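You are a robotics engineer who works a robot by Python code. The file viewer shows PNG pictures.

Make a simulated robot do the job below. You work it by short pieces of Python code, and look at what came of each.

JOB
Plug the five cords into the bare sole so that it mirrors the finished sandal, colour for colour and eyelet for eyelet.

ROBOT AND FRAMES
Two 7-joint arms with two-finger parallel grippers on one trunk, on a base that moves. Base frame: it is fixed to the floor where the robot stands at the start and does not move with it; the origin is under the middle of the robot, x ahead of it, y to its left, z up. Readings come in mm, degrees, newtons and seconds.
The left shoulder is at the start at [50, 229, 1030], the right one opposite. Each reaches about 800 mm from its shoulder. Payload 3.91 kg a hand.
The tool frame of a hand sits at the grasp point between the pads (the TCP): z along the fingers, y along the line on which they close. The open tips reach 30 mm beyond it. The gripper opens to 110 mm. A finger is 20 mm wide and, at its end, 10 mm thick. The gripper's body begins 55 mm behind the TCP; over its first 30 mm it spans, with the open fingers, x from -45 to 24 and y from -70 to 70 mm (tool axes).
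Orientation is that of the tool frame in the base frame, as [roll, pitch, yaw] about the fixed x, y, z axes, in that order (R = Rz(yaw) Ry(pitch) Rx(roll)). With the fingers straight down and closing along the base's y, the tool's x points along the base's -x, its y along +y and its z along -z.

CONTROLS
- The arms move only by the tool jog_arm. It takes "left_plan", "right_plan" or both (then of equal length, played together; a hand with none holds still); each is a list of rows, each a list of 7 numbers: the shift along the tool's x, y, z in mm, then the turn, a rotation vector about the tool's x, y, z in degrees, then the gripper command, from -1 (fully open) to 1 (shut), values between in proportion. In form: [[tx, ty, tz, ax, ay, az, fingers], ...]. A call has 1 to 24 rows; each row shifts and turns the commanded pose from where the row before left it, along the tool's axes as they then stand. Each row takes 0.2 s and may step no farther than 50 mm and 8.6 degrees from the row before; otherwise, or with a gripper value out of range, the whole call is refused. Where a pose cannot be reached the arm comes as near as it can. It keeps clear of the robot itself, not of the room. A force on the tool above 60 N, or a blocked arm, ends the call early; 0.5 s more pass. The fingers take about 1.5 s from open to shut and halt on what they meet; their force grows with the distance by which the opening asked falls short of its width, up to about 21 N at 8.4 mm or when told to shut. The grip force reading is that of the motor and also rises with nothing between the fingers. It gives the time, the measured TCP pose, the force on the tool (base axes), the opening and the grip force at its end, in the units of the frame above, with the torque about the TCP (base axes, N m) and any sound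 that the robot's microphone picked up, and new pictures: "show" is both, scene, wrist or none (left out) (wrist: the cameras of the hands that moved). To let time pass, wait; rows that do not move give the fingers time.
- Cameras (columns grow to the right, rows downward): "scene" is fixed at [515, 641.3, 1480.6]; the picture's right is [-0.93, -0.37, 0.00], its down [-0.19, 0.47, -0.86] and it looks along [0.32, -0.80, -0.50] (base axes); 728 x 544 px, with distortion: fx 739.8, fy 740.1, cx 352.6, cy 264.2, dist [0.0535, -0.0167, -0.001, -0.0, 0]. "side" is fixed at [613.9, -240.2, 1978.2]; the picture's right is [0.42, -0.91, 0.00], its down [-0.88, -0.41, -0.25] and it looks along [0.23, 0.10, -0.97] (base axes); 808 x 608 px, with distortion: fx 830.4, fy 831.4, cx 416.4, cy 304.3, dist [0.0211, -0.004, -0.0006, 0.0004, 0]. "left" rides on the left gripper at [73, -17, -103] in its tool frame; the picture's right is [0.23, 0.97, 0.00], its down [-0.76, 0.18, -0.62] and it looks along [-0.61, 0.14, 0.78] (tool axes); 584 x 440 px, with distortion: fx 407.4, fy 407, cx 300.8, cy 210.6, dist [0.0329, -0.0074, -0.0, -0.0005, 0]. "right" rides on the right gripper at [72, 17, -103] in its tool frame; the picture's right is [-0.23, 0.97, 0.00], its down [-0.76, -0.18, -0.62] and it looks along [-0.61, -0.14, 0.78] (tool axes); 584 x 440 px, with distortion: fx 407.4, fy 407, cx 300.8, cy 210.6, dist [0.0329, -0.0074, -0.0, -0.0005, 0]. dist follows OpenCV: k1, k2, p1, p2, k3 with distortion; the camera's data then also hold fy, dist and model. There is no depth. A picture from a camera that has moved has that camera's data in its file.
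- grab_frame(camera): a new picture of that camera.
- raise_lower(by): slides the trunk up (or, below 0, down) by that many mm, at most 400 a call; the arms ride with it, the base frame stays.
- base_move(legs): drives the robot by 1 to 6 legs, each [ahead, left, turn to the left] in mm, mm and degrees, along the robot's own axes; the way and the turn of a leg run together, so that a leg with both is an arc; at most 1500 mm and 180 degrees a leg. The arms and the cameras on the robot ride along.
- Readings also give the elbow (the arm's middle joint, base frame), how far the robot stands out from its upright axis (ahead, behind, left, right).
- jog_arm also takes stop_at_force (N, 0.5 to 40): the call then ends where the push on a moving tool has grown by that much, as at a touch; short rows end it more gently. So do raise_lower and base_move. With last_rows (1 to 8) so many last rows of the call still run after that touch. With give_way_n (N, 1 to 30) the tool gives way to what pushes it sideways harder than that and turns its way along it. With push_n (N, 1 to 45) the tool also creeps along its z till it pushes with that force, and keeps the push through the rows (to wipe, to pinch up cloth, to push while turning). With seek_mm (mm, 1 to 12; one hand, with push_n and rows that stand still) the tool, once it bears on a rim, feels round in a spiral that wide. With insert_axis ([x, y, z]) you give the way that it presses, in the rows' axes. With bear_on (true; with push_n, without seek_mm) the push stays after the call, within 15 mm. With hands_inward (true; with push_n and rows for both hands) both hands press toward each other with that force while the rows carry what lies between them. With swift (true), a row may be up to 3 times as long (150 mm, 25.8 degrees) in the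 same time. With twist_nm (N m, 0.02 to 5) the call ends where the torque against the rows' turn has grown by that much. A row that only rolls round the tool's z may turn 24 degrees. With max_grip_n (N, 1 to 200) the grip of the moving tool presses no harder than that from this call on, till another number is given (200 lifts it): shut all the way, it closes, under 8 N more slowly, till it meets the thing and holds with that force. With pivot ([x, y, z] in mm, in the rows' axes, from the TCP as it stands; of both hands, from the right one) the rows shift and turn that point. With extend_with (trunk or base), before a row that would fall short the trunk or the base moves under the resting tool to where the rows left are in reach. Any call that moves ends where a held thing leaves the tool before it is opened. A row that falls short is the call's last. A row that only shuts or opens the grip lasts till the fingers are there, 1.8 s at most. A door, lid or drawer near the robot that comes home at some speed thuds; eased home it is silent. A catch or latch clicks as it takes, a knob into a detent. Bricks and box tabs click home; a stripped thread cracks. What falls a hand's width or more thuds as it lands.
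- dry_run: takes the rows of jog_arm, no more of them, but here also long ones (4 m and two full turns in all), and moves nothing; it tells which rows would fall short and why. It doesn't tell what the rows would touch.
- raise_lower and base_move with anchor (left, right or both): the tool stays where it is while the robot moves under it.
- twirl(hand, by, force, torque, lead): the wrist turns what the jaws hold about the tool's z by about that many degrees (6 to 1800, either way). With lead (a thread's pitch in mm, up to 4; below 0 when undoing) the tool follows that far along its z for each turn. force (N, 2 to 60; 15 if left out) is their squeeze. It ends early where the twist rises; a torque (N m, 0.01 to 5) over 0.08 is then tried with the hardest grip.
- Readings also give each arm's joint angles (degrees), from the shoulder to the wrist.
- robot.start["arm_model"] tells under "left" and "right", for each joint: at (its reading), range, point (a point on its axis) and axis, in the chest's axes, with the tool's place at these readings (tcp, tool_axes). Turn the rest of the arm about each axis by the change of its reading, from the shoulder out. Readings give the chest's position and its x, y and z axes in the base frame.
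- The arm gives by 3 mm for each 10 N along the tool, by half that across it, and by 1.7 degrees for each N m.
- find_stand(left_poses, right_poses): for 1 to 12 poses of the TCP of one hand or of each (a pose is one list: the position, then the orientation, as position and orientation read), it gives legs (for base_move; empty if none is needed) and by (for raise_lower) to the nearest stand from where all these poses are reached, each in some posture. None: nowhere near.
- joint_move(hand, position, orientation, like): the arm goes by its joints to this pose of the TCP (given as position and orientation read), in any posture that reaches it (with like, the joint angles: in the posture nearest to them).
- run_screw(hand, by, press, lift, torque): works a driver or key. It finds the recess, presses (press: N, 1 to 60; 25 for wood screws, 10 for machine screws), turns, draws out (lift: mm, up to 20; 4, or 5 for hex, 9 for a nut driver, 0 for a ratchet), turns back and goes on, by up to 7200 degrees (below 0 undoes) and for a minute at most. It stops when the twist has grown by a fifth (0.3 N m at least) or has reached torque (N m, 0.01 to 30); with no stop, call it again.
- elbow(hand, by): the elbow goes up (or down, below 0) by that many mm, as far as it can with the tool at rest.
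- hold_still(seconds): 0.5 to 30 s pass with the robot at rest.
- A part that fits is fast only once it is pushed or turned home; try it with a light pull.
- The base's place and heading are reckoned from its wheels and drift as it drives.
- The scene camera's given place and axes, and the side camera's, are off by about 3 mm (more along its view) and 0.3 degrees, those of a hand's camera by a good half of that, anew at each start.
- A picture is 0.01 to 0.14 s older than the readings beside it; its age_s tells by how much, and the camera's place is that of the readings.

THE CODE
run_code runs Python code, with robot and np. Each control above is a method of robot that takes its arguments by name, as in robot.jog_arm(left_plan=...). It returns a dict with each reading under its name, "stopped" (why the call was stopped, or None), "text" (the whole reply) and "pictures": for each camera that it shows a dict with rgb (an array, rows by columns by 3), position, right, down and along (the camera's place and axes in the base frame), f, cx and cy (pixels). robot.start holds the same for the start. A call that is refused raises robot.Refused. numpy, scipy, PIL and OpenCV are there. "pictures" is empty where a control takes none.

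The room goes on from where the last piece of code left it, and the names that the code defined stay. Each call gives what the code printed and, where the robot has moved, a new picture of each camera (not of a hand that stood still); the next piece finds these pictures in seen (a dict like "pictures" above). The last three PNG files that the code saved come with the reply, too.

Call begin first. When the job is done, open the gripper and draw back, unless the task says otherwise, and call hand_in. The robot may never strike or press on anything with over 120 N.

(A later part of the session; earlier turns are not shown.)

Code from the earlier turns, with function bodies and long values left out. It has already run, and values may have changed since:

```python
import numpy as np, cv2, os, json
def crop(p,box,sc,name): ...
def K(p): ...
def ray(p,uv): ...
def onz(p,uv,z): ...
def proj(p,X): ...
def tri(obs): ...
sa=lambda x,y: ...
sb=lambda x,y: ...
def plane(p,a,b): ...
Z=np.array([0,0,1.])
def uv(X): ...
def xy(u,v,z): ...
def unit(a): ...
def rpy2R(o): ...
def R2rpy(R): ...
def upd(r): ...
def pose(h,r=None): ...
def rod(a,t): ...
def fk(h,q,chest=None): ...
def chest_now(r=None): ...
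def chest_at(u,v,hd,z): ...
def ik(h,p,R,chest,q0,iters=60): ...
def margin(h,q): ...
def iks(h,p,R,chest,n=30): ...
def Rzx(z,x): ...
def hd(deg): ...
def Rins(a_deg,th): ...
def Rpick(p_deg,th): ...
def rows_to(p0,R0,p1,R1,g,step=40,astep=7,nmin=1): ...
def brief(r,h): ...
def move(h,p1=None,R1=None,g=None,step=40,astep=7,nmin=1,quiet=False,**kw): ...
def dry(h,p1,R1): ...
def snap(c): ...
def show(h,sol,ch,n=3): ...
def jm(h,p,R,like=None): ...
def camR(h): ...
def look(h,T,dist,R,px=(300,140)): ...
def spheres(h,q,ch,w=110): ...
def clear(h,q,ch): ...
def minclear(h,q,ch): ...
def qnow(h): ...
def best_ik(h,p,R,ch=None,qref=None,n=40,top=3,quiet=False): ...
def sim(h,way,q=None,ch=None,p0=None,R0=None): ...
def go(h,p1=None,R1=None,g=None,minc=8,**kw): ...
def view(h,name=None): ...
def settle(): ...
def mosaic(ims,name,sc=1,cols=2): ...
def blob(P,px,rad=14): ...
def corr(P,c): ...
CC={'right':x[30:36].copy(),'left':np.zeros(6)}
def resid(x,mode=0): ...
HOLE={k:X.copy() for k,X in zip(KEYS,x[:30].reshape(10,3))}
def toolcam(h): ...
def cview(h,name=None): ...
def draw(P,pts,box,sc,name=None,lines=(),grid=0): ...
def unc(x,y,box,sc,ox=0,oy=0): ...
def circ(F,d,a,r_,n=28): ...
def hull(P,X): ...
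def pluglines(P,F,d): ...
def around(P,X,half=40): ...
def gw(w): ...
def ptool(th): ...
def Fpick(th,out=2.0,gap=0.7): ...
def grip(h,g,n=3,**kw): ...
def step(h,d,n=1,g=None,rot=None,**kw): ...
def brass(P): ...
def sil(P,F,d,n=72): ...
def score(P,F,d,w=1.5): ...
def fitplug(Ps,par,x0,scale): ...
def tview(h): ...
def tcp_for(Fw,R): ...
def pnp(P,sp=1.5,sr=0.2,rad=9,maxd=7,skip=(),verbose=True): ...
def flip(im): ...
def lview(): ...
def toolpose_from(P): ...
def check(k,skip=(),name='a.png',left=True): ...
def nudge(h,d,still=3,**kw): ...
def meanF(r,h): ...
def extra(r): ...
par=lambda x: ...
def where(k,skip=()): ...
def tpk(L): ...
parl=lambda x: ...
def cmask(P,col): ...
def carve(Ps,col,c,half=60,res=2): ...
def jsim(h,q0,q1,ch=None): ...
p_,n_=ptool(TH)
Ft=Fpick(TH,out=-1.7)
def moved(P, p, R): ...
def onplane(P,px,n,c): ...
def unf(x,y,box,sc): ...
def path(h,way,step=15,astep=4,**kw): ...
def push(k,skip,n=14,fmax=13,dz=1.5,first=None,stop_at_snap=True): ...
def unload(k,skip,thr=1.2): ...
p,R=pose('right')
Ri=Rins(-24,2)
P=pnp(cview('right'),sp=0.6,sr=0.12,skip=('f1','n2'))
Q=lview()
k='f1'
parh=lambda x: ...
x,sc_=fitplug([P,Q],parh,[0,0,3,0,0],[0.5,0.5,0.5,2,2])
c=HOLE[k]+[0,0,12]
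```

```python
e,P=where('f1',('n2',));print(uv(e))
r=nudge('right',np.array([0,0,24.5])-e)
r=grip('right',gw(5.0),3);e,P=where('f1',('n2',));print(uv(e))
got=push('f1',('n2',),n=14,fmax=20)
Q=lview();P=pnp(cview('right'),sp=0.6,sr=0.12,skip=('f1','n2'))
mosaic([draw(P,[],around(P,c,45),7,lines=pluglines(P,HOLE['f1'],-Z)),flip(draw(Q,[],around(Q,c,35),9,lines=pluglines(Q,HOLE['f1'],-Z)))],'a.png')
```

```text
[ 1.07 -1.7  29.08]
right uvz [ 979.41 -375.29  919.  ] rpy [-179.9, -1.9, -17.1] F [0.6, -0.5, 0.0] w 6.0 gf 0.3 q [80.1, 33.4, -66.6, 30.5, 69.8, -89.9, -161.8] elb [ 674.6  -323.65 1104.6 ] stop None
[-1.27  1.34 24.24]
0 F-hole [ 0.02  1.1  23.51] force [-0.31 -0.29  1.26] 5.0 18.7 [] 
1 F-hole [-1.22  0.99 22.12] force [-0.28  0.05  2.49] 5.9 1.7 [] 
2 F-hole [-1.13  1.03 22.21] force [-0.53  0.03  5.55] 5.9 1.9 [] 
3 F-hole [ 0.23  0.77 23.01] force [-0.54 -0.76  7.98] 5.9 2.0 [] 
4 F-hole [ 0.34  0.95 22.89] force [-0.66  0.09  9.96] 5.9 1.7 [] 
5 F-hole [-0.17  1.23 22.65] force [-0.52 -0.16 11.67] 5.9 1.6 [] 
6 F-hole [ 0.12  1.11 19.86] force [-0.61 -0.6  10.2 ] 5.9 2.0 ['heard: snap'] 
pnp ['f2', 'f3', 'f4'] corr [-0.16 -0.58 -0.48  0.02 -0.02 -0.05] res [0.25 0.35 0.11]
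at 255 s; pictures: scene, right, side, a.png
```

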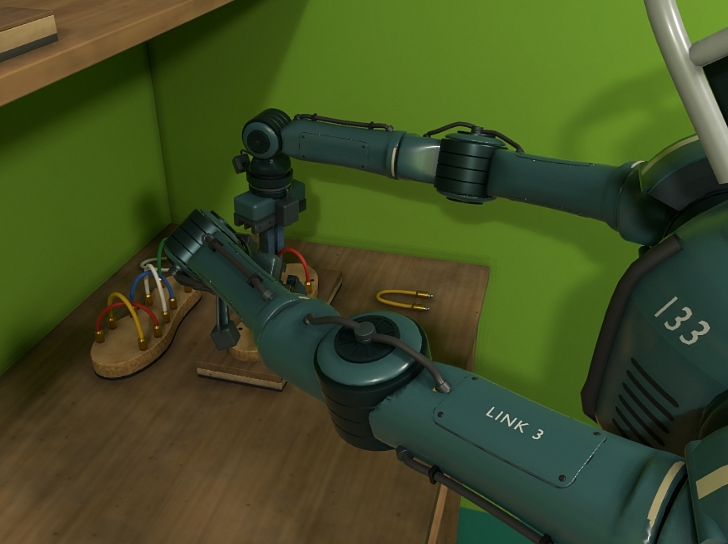

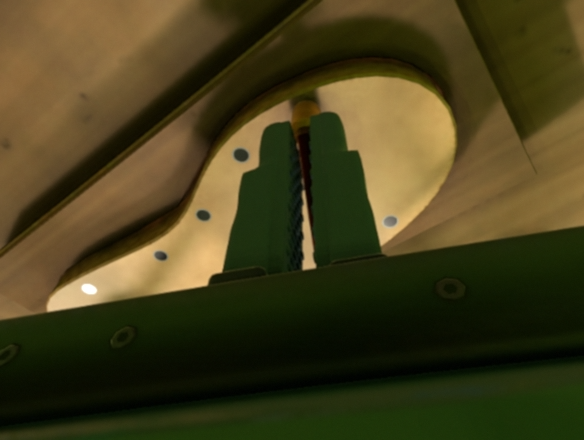

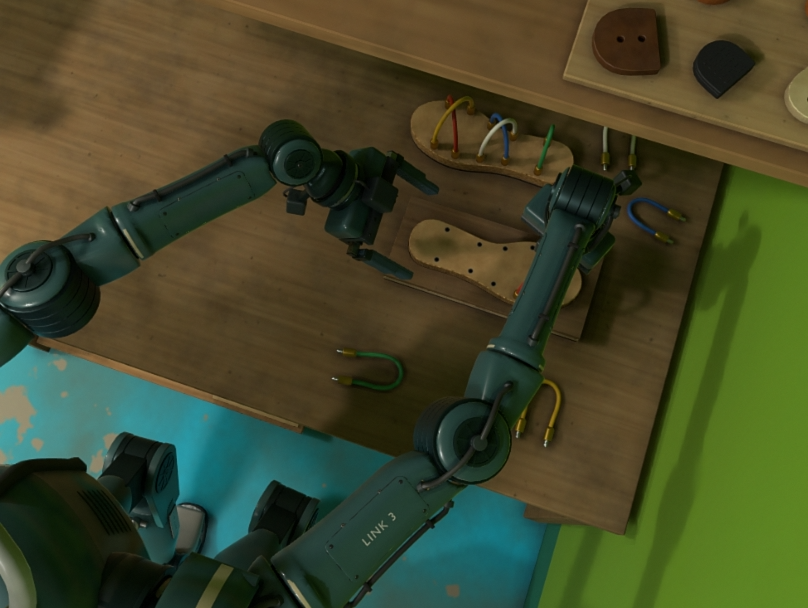

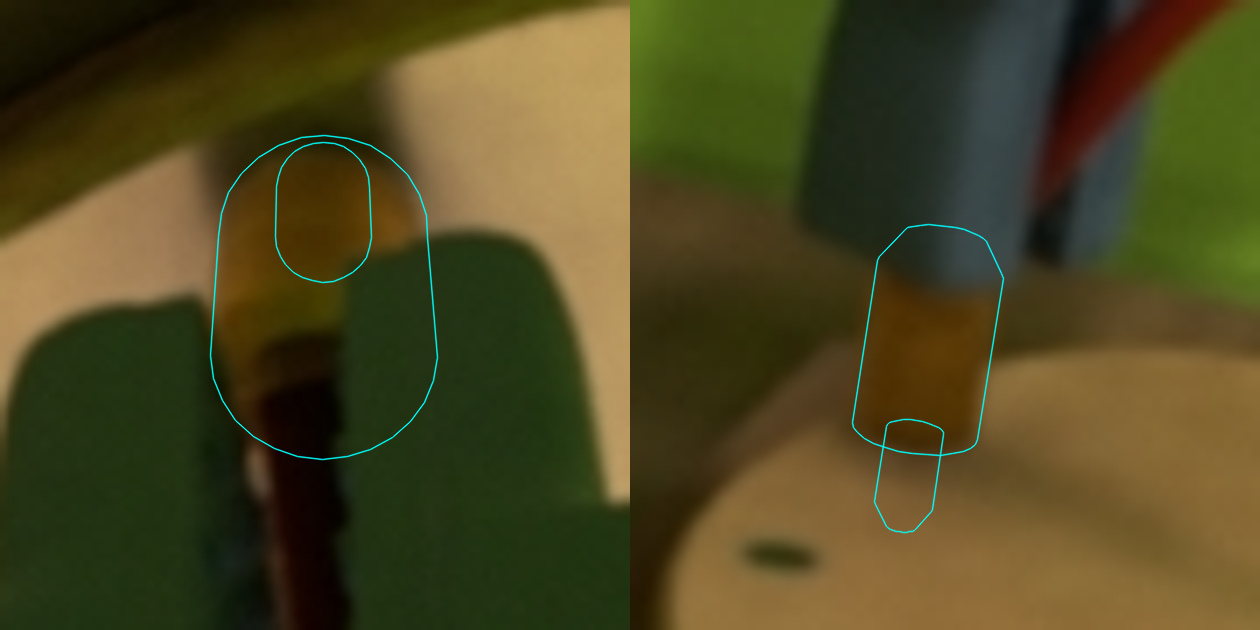

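```python
push('f1',('n2',),n=2,fmax=13,stop_at_snap=False)
unload('f1',('n2',),1.5)
r=grip('right',gw(22),3)
p,R=pose('right');go('right',p+[0,0,55],R,step=8)
def seat(keys,Ps,name='a.png',half=(30,22)):
    ims=[]
    for k in keys:
        par=lambda x:(HOLE[k]+np.array([x[0],x[1],x[2]]),unit([np.radians(x[3]),np.radians(x[4]),-1]))
        x,sc_=fitplug(Ps,par,[0,0,0.3,0,0],[0.5,0.5,0.5,2,2]);print(k,'offset',x[:3],'tilt',x[3:],'score %.0f'%sc_)
        for P in Ps:
            hf=int(14*407/np.linalg.norm(P['position']-HOLE[k]))+4
            im=draw(P,[],around(P,HOLE[k]+[0,0,9],hf),200/hf,lines=pluglines(P,HOLE[k],-Z));ims.append(flip(im) if P['down'][2]>0 else im)
    mosaic(ims,name,cols=len(Ps))
R=Rins(-20,65);go('right',look('right',xy(950,-355,875),270,R,px=(300,110)),R,g=gw(100));settle()
P=pnp(cview('right'),sp=0.6,sr=0.12,skip=('f1','n2'));seat(['f1','n2'],[P,lview()])
```

```text
0 F-hole [ 0.41  0.77 18.97] force [-0.45 -1.08 10.94] 5.9 1.6 [] 
1 F-hole [ 0.48  0.58 18.89] force [-0.78 -0.67 13.09] 5.9 1.6 [] 
up [ 0.34  0.4  18.91] [-0.61 -0.98 10.49] []
up [ 0.36  0.39 18.89] [-0.52 -0.54  8.18] []
up [ 0.29  0.48 18.83] [-0.34 -0.62  5.28] []
up [-1.08  1.32 17.52] [ 1.19 -0.92  2.34] []
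up [-0.27  0.15 19.05] [ 0.28 -0.49  0.21] []
right uvz [ 979.47 -375.69  913.6 ] rpy [-180.0, -2.1, -17.5] F [0.2, -0.4, 0.5] w 21.5 gf 0.0 q [79.4, 33.5, -66.2, 30.7, 69.4, -89.3, -161.3] elb [ 674.13 -327.72 1103.7 ] stop None
right uvz [ 979.79 -374.62  971.3 ] rpy [-179.9, -2.3, -17.6] F [-0.4, 0.5, 0.6] w 21.5 gf 0.1 q [84.8, 33.6, -65.4, 31.2, 68.3, -95.2, -161.1] elb [ 678.5  -327.41 1131.2 ] stop None
right uvz [ 840.93 -323.07  967.7 ] rpy [-179.9, -64.8, -13.3] F [0.2, -0.7, 0.0] w 100.0 gf 0.1 q [53.0, 80.7, -71.5, 128.6, 7.1, -65.4, -89.6] elb [ 467.56 -472.16 1107.5 ] stop None
pnp ['f2', 'f3', 'f4', 'f5', 'n1', 'n3', 'n4'] corr [ 1.08 -1.41 -0.27  0.09  0.01 -0.14] res [0.12 0.19 0.07 0.27 0.12 0.22 0.3 ]
f1 offset [-0.28  0.15 -0.34] tilt [2.84 2.52] score 45
n2 offset [-0.18  0.02 -0.17] tilt [3.75 0.01] score 28
at 267 s; pictures: scene, right, side, a.png
```

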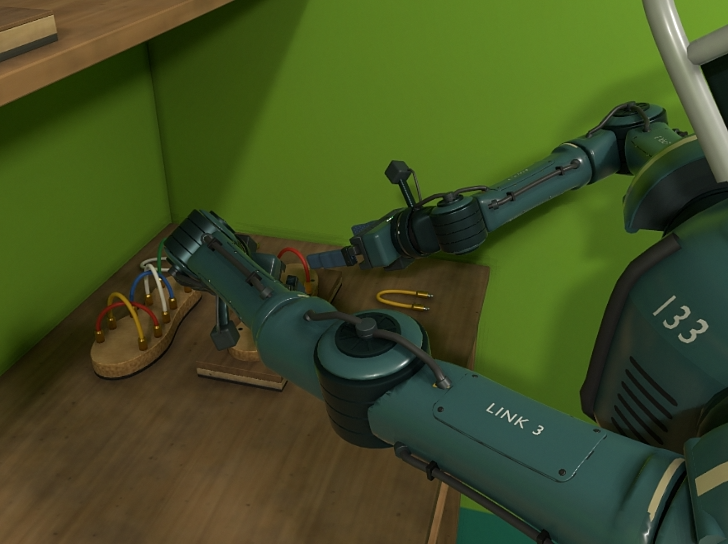

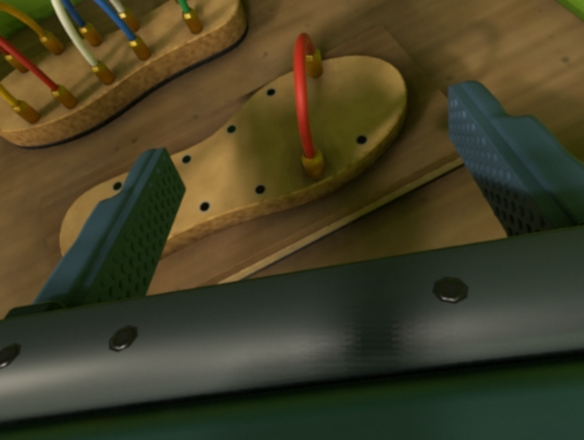

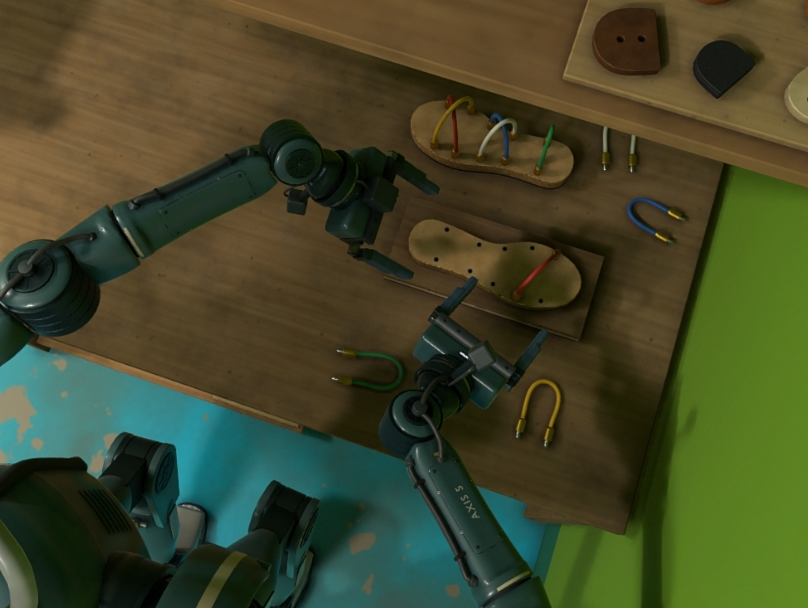

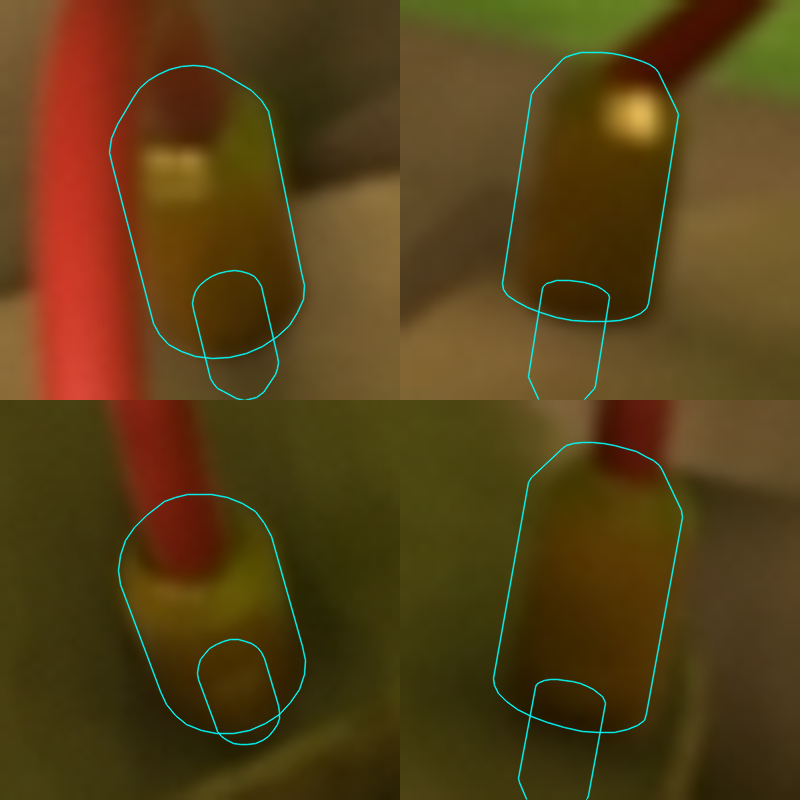

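```python
pL,RLn=pose('left');go('left',xy(800,20,1060),Rpick(-70,60))
YC=xy(748,-425,825)
TH=70
Rp=Rpick(178,TH);pp=xy(738,-405,825)-Rp@Fpick(TH,-1)
HELD={'F':Fpick(TH,-1),'d':ptool(TH)[0]}
print('pick');q1=best_ik('right',pp,Rp,n=60,top=5)
for a in (-50,-60,-75):
    Ri=Rins(a,TH);print('ins',a);best_ik('right',tcp_for(HOLE['f2']+[0,0,3],Ri),Ri,n=60,top=3)
# where the small box on the gripper really begins
Cs=seen['scene'];p,R=pose('right')
pts=[p+R@np.array(x) for x in [(-45,-15,-55),(-45,-15,-65),(-45,-15,-75),(-45,-15,-85),(-24,-55,-55),(24,-55,-55),(-10,-50,30),(10,-50,30)]]
draw(snap('scene'),[proj(Cs,X)+[0,0] for X in pts],(290,200,430,300),8,'a.png');
```

```text
left uvz [ 800.96   20.46 1059.5 ] rpy [179.8, 30.0, 116.2] F [0.8, 1.3, -0.7] w 110.2 gf 0.1 q [109.2, 24.8, -97.7, 104.7, 101.9, -56.8, 10.1] elb [ 689.84  398.47 1238.7 ] stop None
pick
  n sol 41
     [  92.27   67.3  -114.88   81.27  -80.52   87.07   13.37] mg 28 (42, 'sole', 'cam') elb [ 545.76 -448.41 1142.46]
     [  90.86   67.54 -112.86   81.28  -81.22   87.67   13.47] mg 27 (42, 'sole', 'cam') elb [ 544.71 -448.87 1139.73]
     [  61.13   67.99  -71.83   81.24   85.68  -99.17 -166.11] mg 6 (42, 'sole', 'cam') elb [ 529.27 -449.6  1086.32]
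     [  56.58   67.32  -65.4    81.24   83.47 -101.08 -166.29] mg 6 (42, 'sole', 'cam') elb [ 527.47 -448.31 1077.33]
     [  62.07   68.12  -73.15   81.26   86.11  -98.78 -166.07] mg 6 (42, 'sole', 'cam') elb [ 529.6  -449.84 1088.13]
ins -50
  n sol 29
     [ 54.99  40.96 -72.43  82.57  -5.29 -86.02 -81.25] mg 29 (0, 'sole', 'body') elb [ 615.2  -358.65 1008.9 ]
     [ 55.98  41.18 -74.    82.57  -4.45 -86.09 -80.44] mg 29 (0, 'sole', 'body') elb [ 616.7  -359.52 1012.41]
     [ 43.42  36.3  -53.26  82.57 -16.05 -84.08 -91.57] mg 31 (0, 'sole', 'body') elb [ 596.82 -340.34  965.36]
ins -60
  n sol 27
     [ 42.96  26.87 -45.24  74.01 -24.08 -89.78 -93.48] mg 25 (0, 'sole', 'body') elb [ 613.33 -297.24  948.01]
     [ 48.53  30.87 -56.54  74.05 -15.53 -92.   -87.35] mg 23 (0, 'sole', 'body') elb [ 623.17 -314.61  971.85]
     [  85.15   31.65 -120.59   73.98   28.4   -88.28  -55.38] mg 26 (0, 'sole', 'body') elb [ 681.15 -318.35 1112.22]
ins -75
  n sol 37
     [ 42.82   3.46 -12.74  55.77 -58.03 -86.15 -99.28] mg 26 (0, 'sole', 'body') elb [ 635.83 -184.3   931.67]
     [ 42.63   2.65 -11.11  55.81 -59.59 -85.42 -99.75] mg 26 (0, 'sole', 'body') elb [ 635.33 -180.46  930.89]
     [ 47.98  14.54 -37.27  55.89 -34.39 -95.27 -90.64] mg 20 (0, 'sole', 'body') elb [ 646.48 -236.13  954.45]
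at 269 s; pictures: scene, left, side, a.png
```

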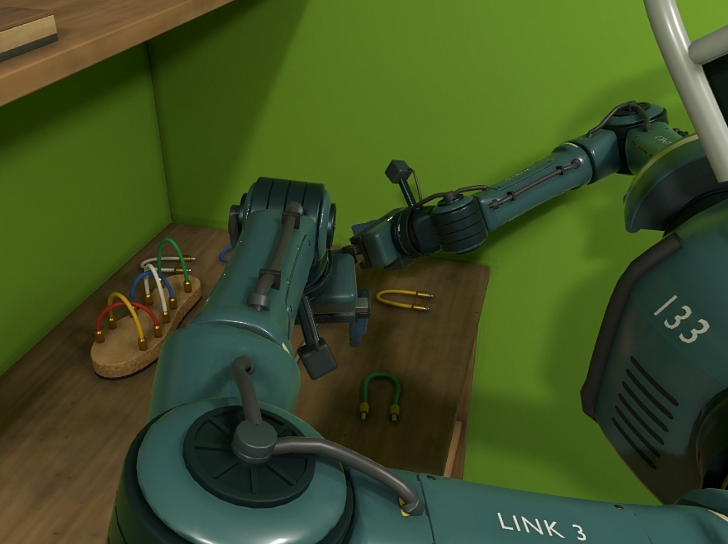

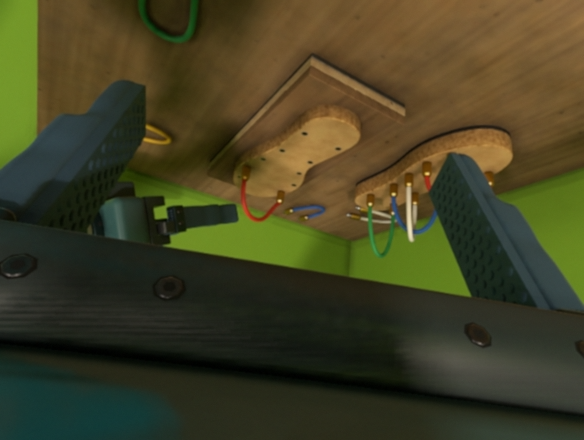

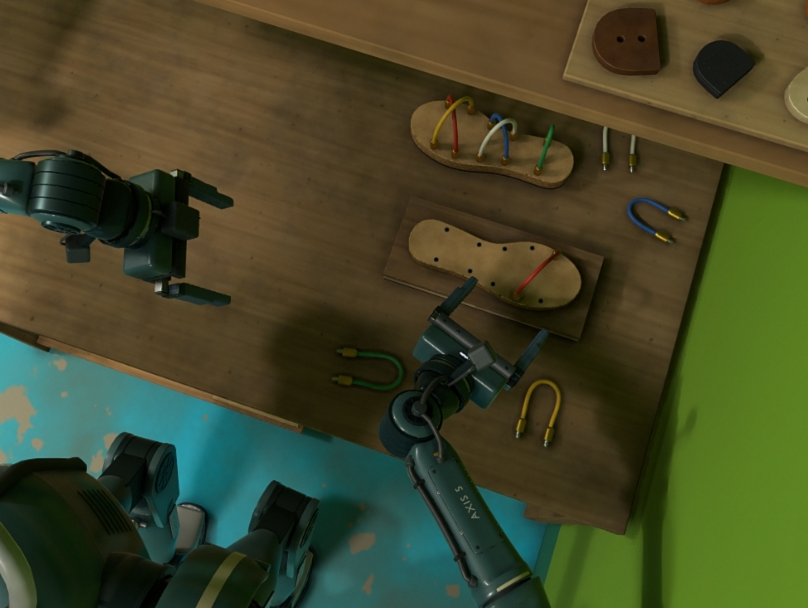

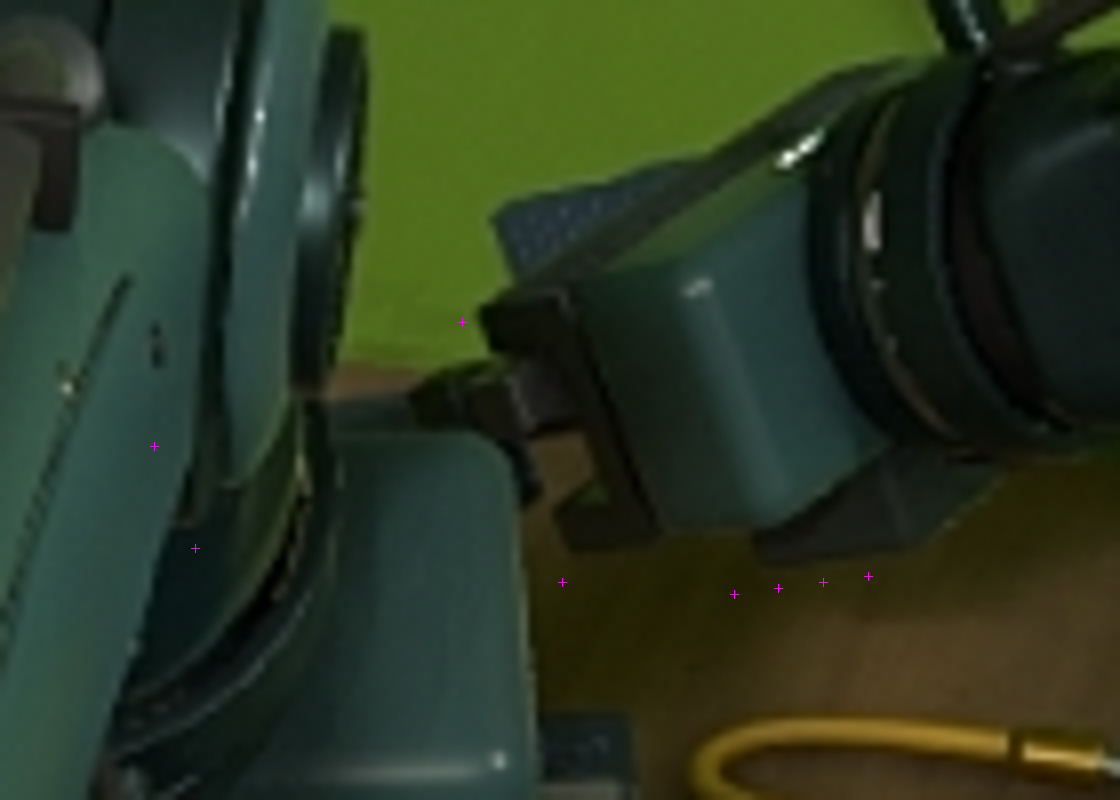

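```python
YV=[]
for R,d in [(Rins(-30,25),215),(Rins(-10,0),215)]:
    go('right',look('right',YC,d,R,px=(300,110)),R,g=gw(90));settle();YV.append(cview('right'))
ZF=824.9
mosaic([draw(P,[],(170,0,430,220),2.8) for P in YV],'a.png')
for P in YV: print([proj(P,X+[0.5,3.7,1]) for X in (np.array([787,-321,824.]),np.array([791.7,-359.3,824.]))])
parT=lambda x:(xy(x[0],x[1],ZF),hd(x[2]))
for F0 in ([787,-321+3.7,0],[791.7,-359.3+3.7,0]):
    F0=uv(F0);x,sc_=fitplug(YV,parT,[F0[0]-9,F0[1],180],[1.5,1.5,3]);print(x,sc_)
    if F0[1]>-425: LY=x.copy()
mosaic([draw(P,[],around(P,parT(LY)[0],45),7,lines=pluglines(P,*parT(LY))) for P in YV],'b.png')
```

```text
right uvz [ 725.73 -418.14  915.3 ] rpy [-179.7, -24.8, -23.3] F [0.6, 0.6, -0.1] w 90.0 gf 0.2 q [52.2, 100.3, -68.2, 122.8, 64.2, -60.0, -117.3] elb [ 383.34 -479.88 1174.9 ] stop None
right uvz [ 760.72 -430.79  919.2 ] rpy [179.9, -0.2, -3.9] F [-0.4, 0.9, -0.2] w 90.0 gf 0.0 q [56.8, 82.6, -59.8, 96.1, 85.6, -87.3, -157.5] elb [ 464.3  -478.64 1122.4 ] stop None
[array([274.57, 142.35]), array([330.  ,  90.63])]
[array([270.78, 124.47]), array([339.48,  95.8 ])]
[ 738.78 -401.3   180.5 ] 65.06638154960766
[ 739.31 -441.53  181.42] 64.71436758592525
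at 273 s; pictures: scene, right, side, a.png, b.png
```

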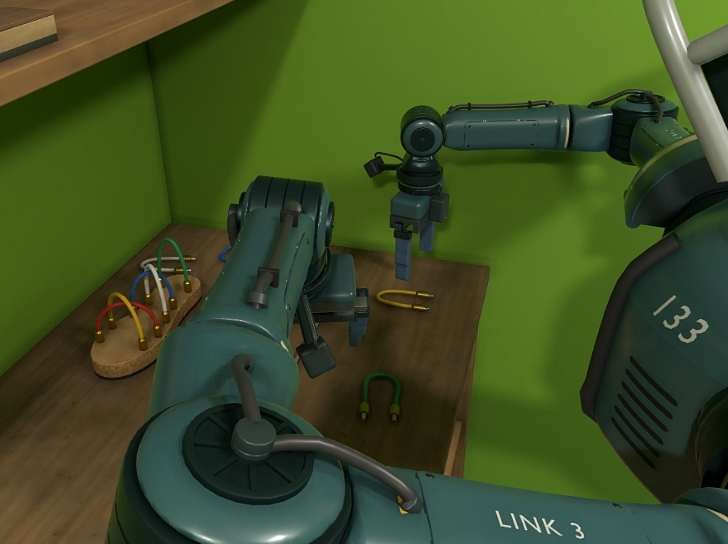

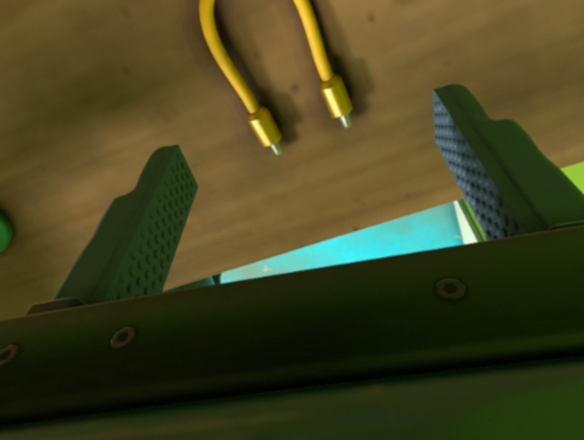

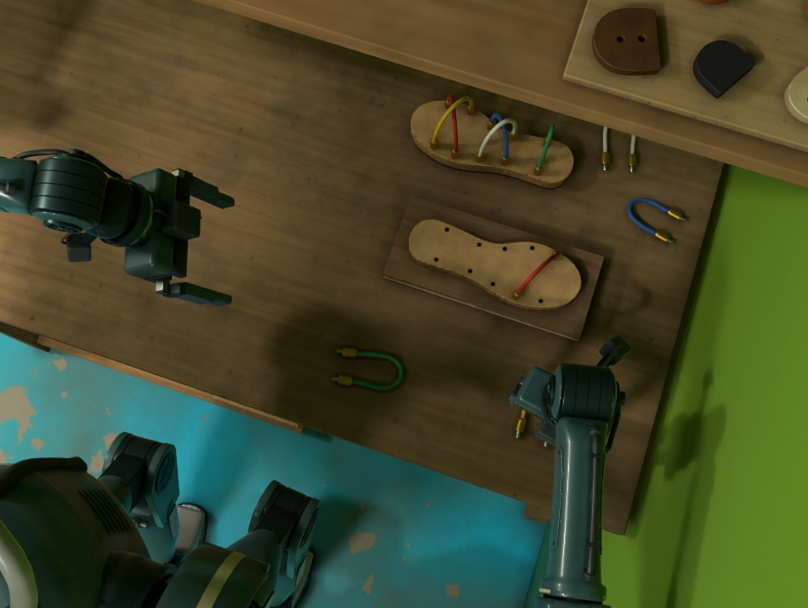

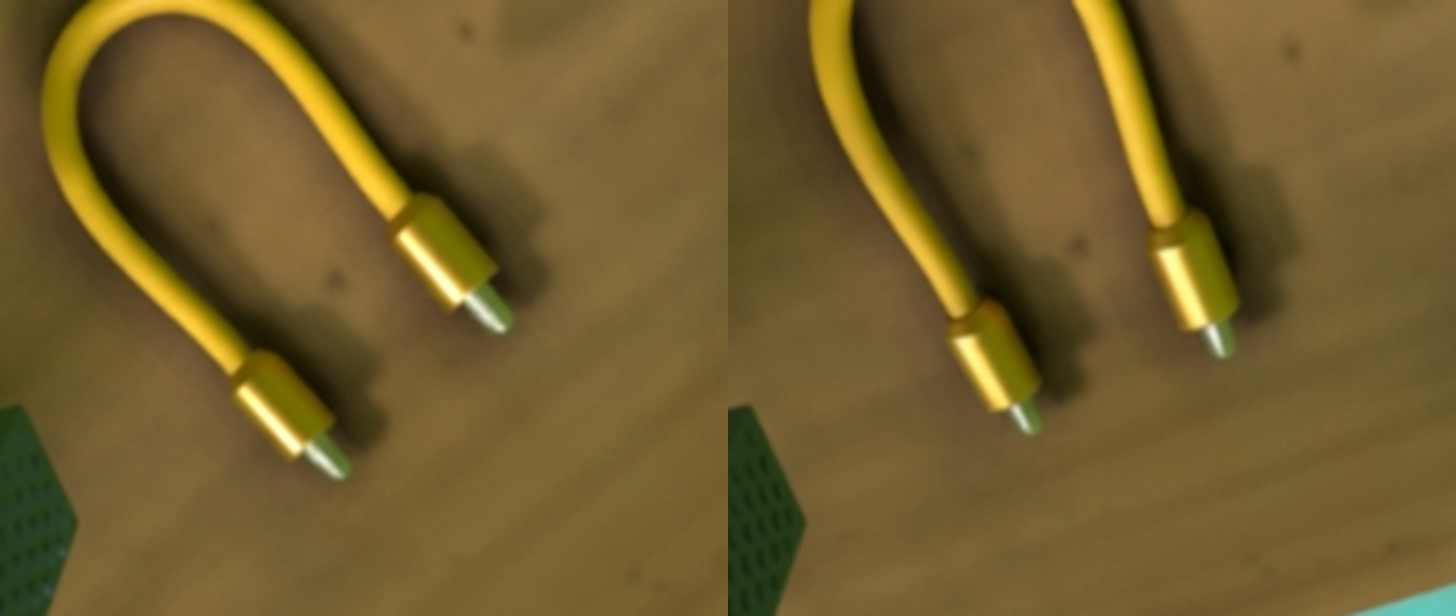

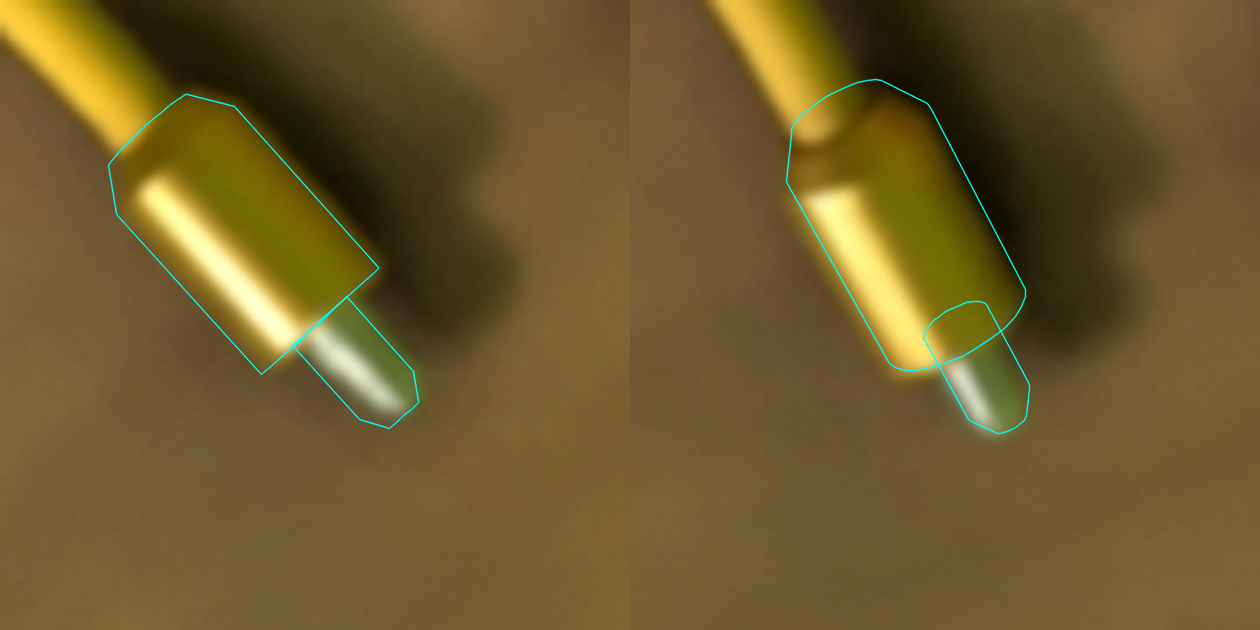

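```python
def pick_down(Fw,head,th,out,w=26,hover=30,minc=8):
    global p_,n_,Ft,Rp
    p_,n_=ptool(th);Ft=Fpick(th,out);Rp=Rpick(head,th);pp=Fw-Rp@Ft
    go('right',pp+[0,0,hover],Rp,g=gw(w),minc=minc);grip('right',gw(w),3)
    go('right',pp+[0,0,5],Rp,step=6,minc=minc)
    r=step('right',[0,0,-8],10,stop_at_force=2.5)
    for i in range(4):
        r=nudge('right',[0,0,0.0]);F=meanF(r,'right')
        if F[2]<0.8: break
        nudge('right',[0,0,0.8])
    return infinger(n_@np.array([10,0,30])-5.8)
def infinger(nF,name='a.png'):
    Pt=tview('right')
    par=lambda x:(x[0]*p_+nF*n_+np.array([0,x[1],0]),unit(p_+np.array([0,np.tan(np.radians(x[2])),0])))
    x,sc_=fitplug([Pt],par,[Ft@p_,0,0],[1,1,2]);print('axial,lateral,yaw',x,'want axial %.1f'%(Ft@p_),'score %.0f'%sc_)
    draw(Pt,[],(240,80,380,210),6,name,lines=pluglines(Pt,*par(x)));return x
TH=66
xf=pick_down(xy(LY[0],LY[1],ZF),177,TH,-1.8)
p,R=pose('right');print('A z',(p+R@[10,0,30])[2])
```

```text
right uvz [ 758.61 -399.85  883.4 ] rpy [179.9, 24.0, 3.5] F [0.4, -0.4, 0.0] w 25.7 gf 0.0 q [60.8, 65.6, -65.8, 79.5, 85.1, -108.7, -165.0] elb [ 537.88 -446.76 1083.9 ] stop None
right uvz [ 758.4  -399.92  883.4 ] rpy [179.9, 23.9, 3.5] F [0.7, -0.2, -0.1] w 25.7 gf 0.1 q [60.8, 65.7, -65.8, 79.7, 85.1, -108.6, -164.9] elb [ 539.03 -443.77 1082.1 ] stop None
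right uvz [ 757.17 -402.8   854.6 ] rpy [179.9, 23.9, 3.5] F [1.0, 0.0, -0.1] w 25.7 gf 0.0 q [58.4, 65.0, -66.0, 78.1, 84.1, -105.9, -166.1] elb [ 538.53 -441.1  1069.8 ] stop None
right uvz [ 758.01 -402.5   851.9 ] rpy [179.9, 23.9, 3.5] F [-0.6, -0.3, 1.6] w 25.7 gf 0.0 q [58.2, 64.7, -66.0, 77.6, 83.9, -105.6, -166.2] elb [ 540.11 -440.47 1071.9 ] stop stopped in row 7 (right hand): the force on the tool changed by as much as was asked; the commanded pose now lies on the row's line, as far along as the tool got
axial,lateral,yaw [19.11 -0.84  3.27] want axial 19.5 score 54
A z 820.4210072498149
at 279 s; pictures: scene, right, side, a.png
```

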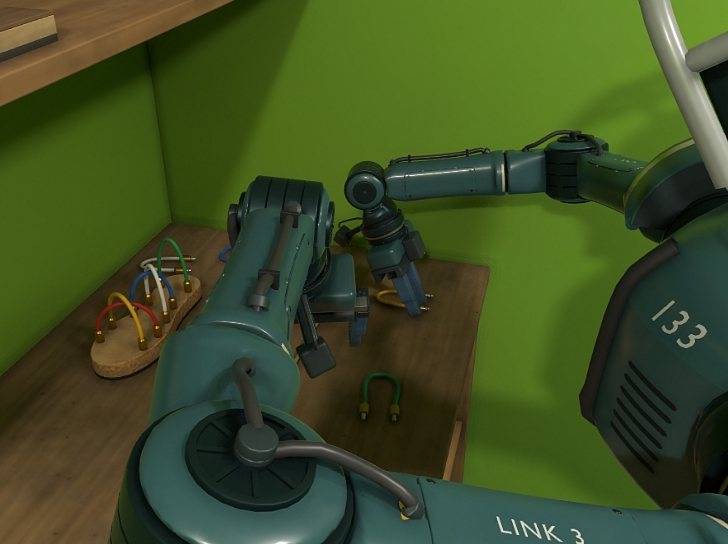

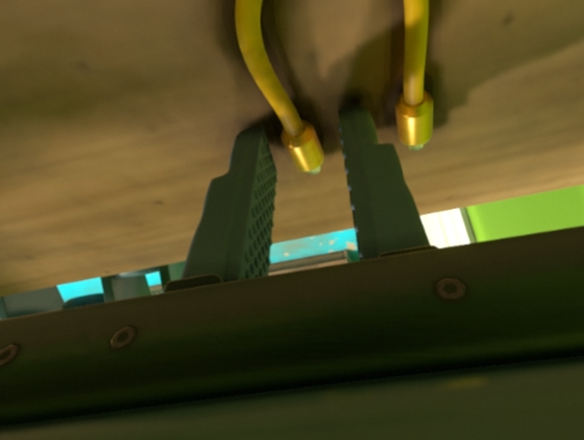

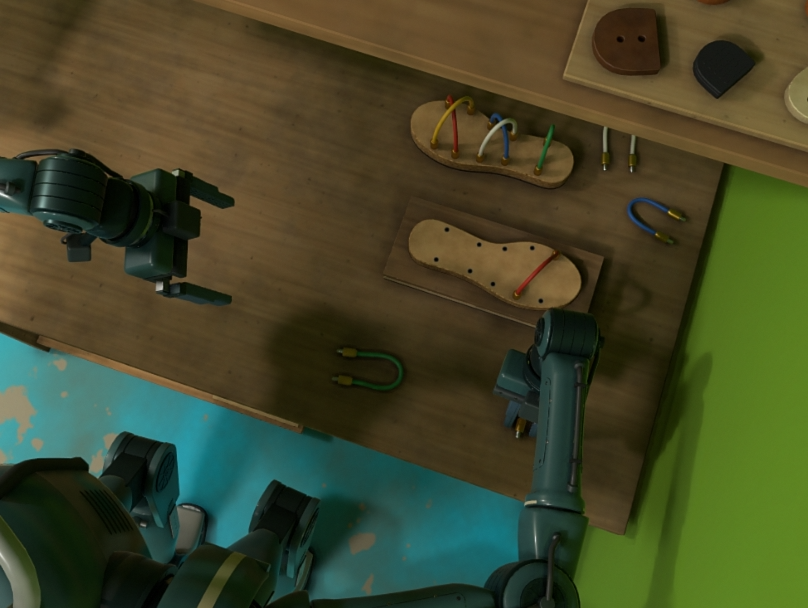

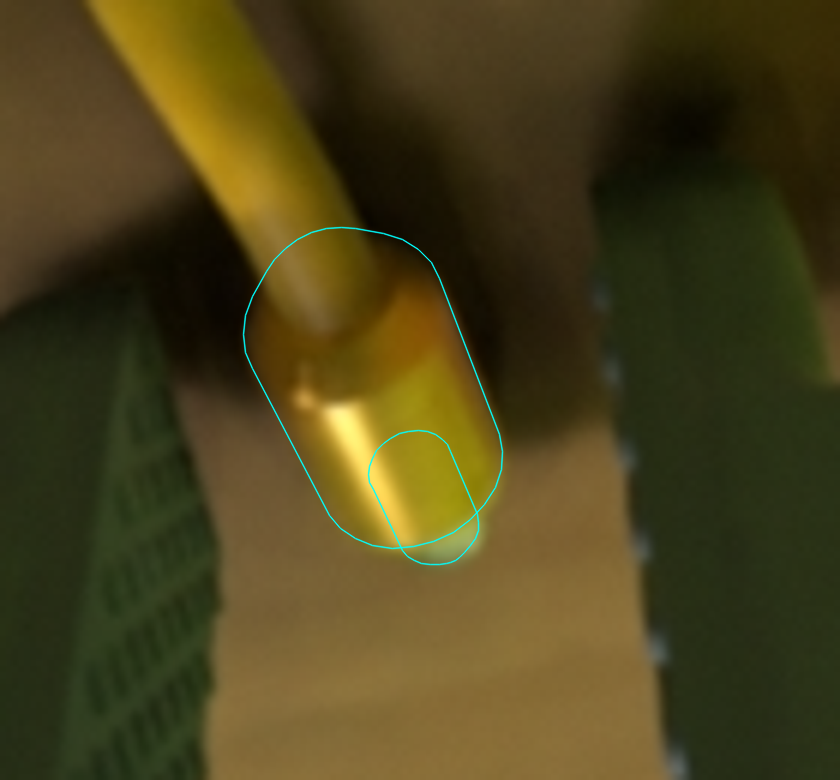

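```python
p,R=pose('right');r=nudge('right',R@np.array([0,-1.2,0])+[0,0,-0.3]);print(meanF(r,'right'))
nF=n_@np.array([10,0,30])-5.7;xf=infinger(nF)
HELD={'F':xf[0]*p_+nF*n_,'d':p_.copy()}
r=grip('right',1.0,4);ims=[tview('right')]
for dz,n in [(4,2),(16,4),(50,5)]:
    r=step('right',[0,0,dz],n);settle();ims.append(tview('right'))
mosaic([draw(Q,[],(240,70,380,210),4.6,lines=pluglines(Q,HELD['F'],HELD['d'])) for Q in ims],'a.png')
```

```text
[0.12 0.16 0.06]
axial,lateral,yaw [18.83  0.34  4.73] want axial 19.5 score 54
right uvz [ 758.97 -402.    851.7 ] rpy [179.9, 23.9, 3.5] F [-0.3, 0.3, 0.0] w 10.8 gf 20.8 q [58.2, 64.7, -66.0, 77.8, 83.9, -105.6, -166.0] elb [ 540.11 -440.47 1071.9 ] stop None
right uvz [ 758.52 -401.55  855.1 ] rpy [179.9, 23.9, 3.5] F [-0.1, 0.1, -0.7] w 10.8 gf 20.5 q [58.4, 64.9, -65.8, 78.1, 84.0, -106.1, -165.9] elb [ 539.97 -443.48 1069.6 ] stop None
right uvz [ 757.57 -401.94  871.2 ] rpy [179.9, 23.9, 3.5] F [0.1, -0.1, 0.4] w 10.8 gf 20.7 q [59.6, 65.7, -65.0, 79.4, 84.6, -108.1, -165.3] elb [ 537.77 -445.94 1076.3 ] stop None
right uvz [ 756.96 -402.88  920.7 ] rpy [179.9, 23.9, 3.5] F [-0.1, 0.2, -0.1] w 10.8 gf 21.0 q [64.9, 67.3, -64.4, 81.8, 86.8, -114.1, -163.9] elb [ 539.25 -448.93 1096.3 ] stop None
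at 287 s; pictures: scene, right, side, a.png
```

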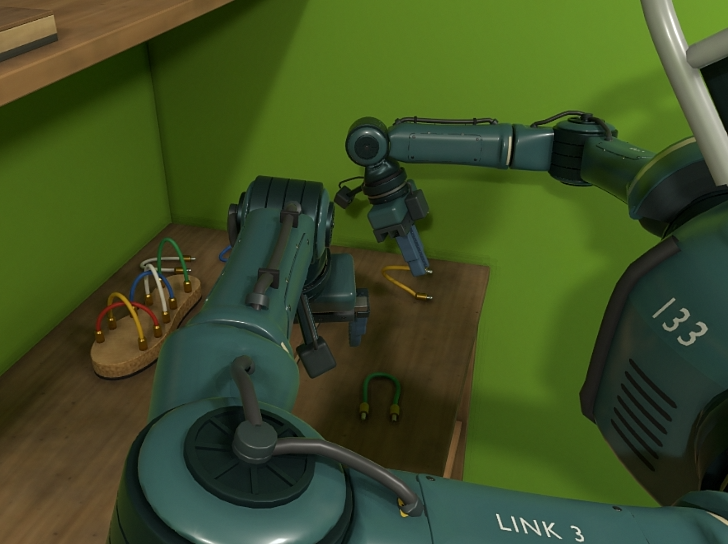

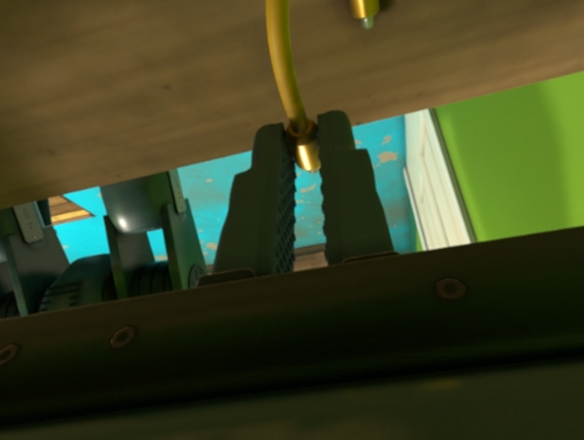

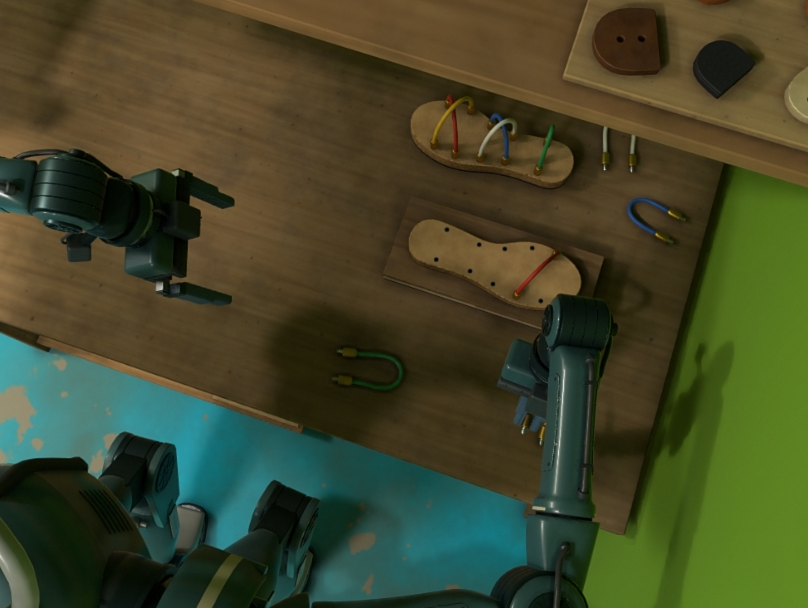

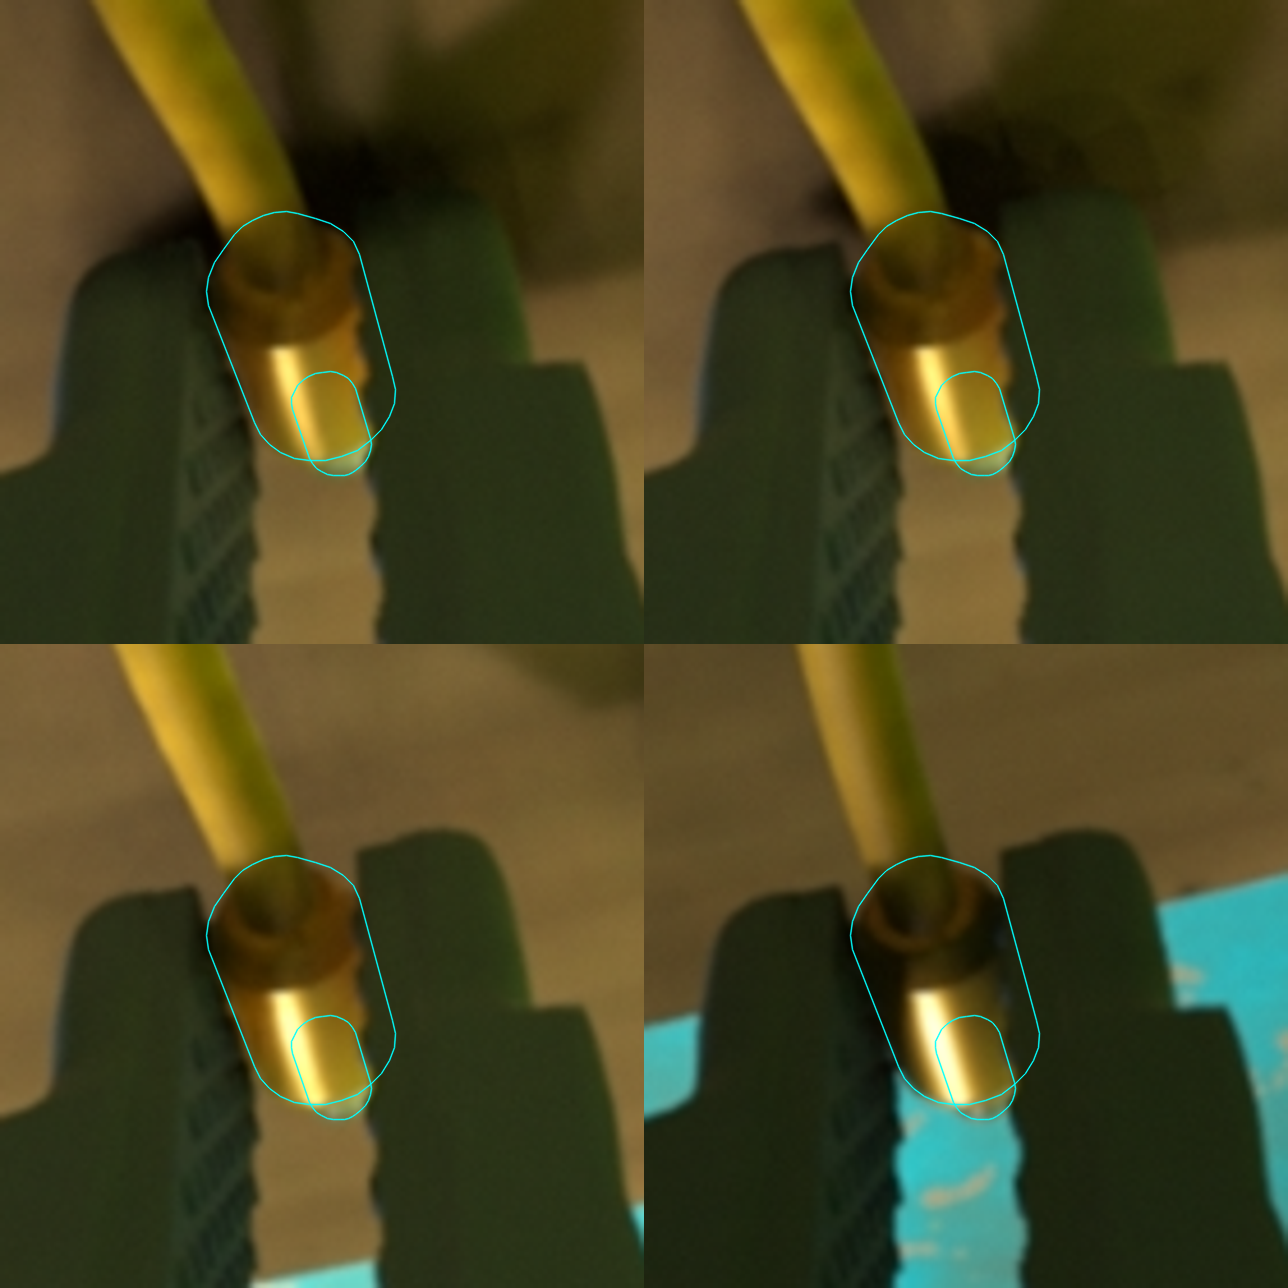

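```python
CC['left']=np.array([0.64,0.3,-2.0,-0.06,0.22,-0.16])
way=[(xy(745,-395,965),Rins(-8,-5)),(xy(760,-360,1020),Rins(-10,25)),(tcp_for(xy(870,-250,1000),Rins(-5,TH)),Rins(-5,TH))]
print(sim('right',way))
for p1,R1 in way: go('right',p1,R1,step=20,astep=4)
RL=Rpick(-85,45);pl=look('left',xy(875,-270,965),300,RL,px=(300,150));print(uv(pl),sim('left',[(pl,RL)]))
go('left',pl,RL);upd(robot.hold_still(seconds=1.5))
def inhand(name='a.png',th0=None):
    Pw=pnp(cview('right'),sp=0.6,sr=0.12,skip=OCC);pc,Rc=toolpose_from(Pw)
    Ql=pnp(cview('left'),sp=0.8,sr=0.15,skip=OCC);Qt=moved(Ql,pc,Rc);Pt=tview('right')
    mosaic([flip(draw(Qt,[proj(Qt,[a,-15.5,30]) for a in(-10,10)],around(Qt,HELD['F'],30),11,lines=pluglines(Qt,HELD['F'],HELD['d']))),draw(Pt,[],(255,100,355,200),6.6,lines=pluglines(Pt,HELD['F'],HELD['d']))],name)
    return Pw,Ql,Qt,Pt
OCC=('f1','n2')
Pw,Ql,Qt,Pt=inhand()
```

```text
(array([  56.1 ,   77.76,  -64.7 ,  134.81,   16.34,  -62.58, -102.3 ]), np.float64(0.021457465183716863), np.float64(4.107316532544843), (27, 'wall', 'elbow'))
right uvz [ 743.36 -394.99  967.5 ] rpy [-179.9, 4.7, -1.5] F [-0.3, -0.3, 0.3] w 10.8 gf 21.0 q [63.6, 81.3, -58.3, 101.5, 89.6, -100.4, -153.0] elb [ 471.64 -471.62 1124.7 ] stop None
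right uvz [ 762.84 -360.07 1018.4 ] rpy [-179.9, -24.5, -3.4] F [0.3, -0.1, -0.9] w 10.8 gf 21.5 q [63.8, 92.4, -54.7, 122.4, 80.0, -78.3, -139.2] elb [ 419.06 -476.4  1151.5 ] stop None
right uvz [ 844.74 -249.03 1018.  ] rpy [179.3, -66.4, 1.7] F [0.2, -0.8, -0.5] w 10.8 gf 20.9 q [55.9, 77.1, -65.2, 134.5, 14.9, -63.2, -101.7] elb [ 483.38 -467.53 1103.6 ] stop None
[ 844.04 -109.44 1023.96] (array([ 92.91,   6.75, -91.44,  79.18, 105.08, -45.76, -17.16]), np.float64(0.030173683853306023), np.float64(29.749848496522556), (125, 'shelf', 'wrist'))
left uvz [ 844.03 -105.12 1024.6 ] rpy [179.7, 45.0, 101.5] F [0.1, 0.0, 0.4] w 110.2 gf 0.1 q [93.6, 7.7, -91.4, 80.2, 105.4, -45.9, -16.8] elb [ 722.56  309.29 1157.7 ] stop None
pnp ['f3', 'n1', 'n3'] corr [-0.55 -0.21  0.02  0.01 -0.05 -0.09] res [0.3  0.34 0.57]
pnp ['f2', 'f3', 'f4', 'f5', 'n3', 'n4'] corr [-0.44 -0.53  0.46 -0.01  0.14 -0.12] res [0.35 0.04 0.06 0.24 0.42 0.19]
at 297 s; pictures: scene, right, left, side, a.png
```

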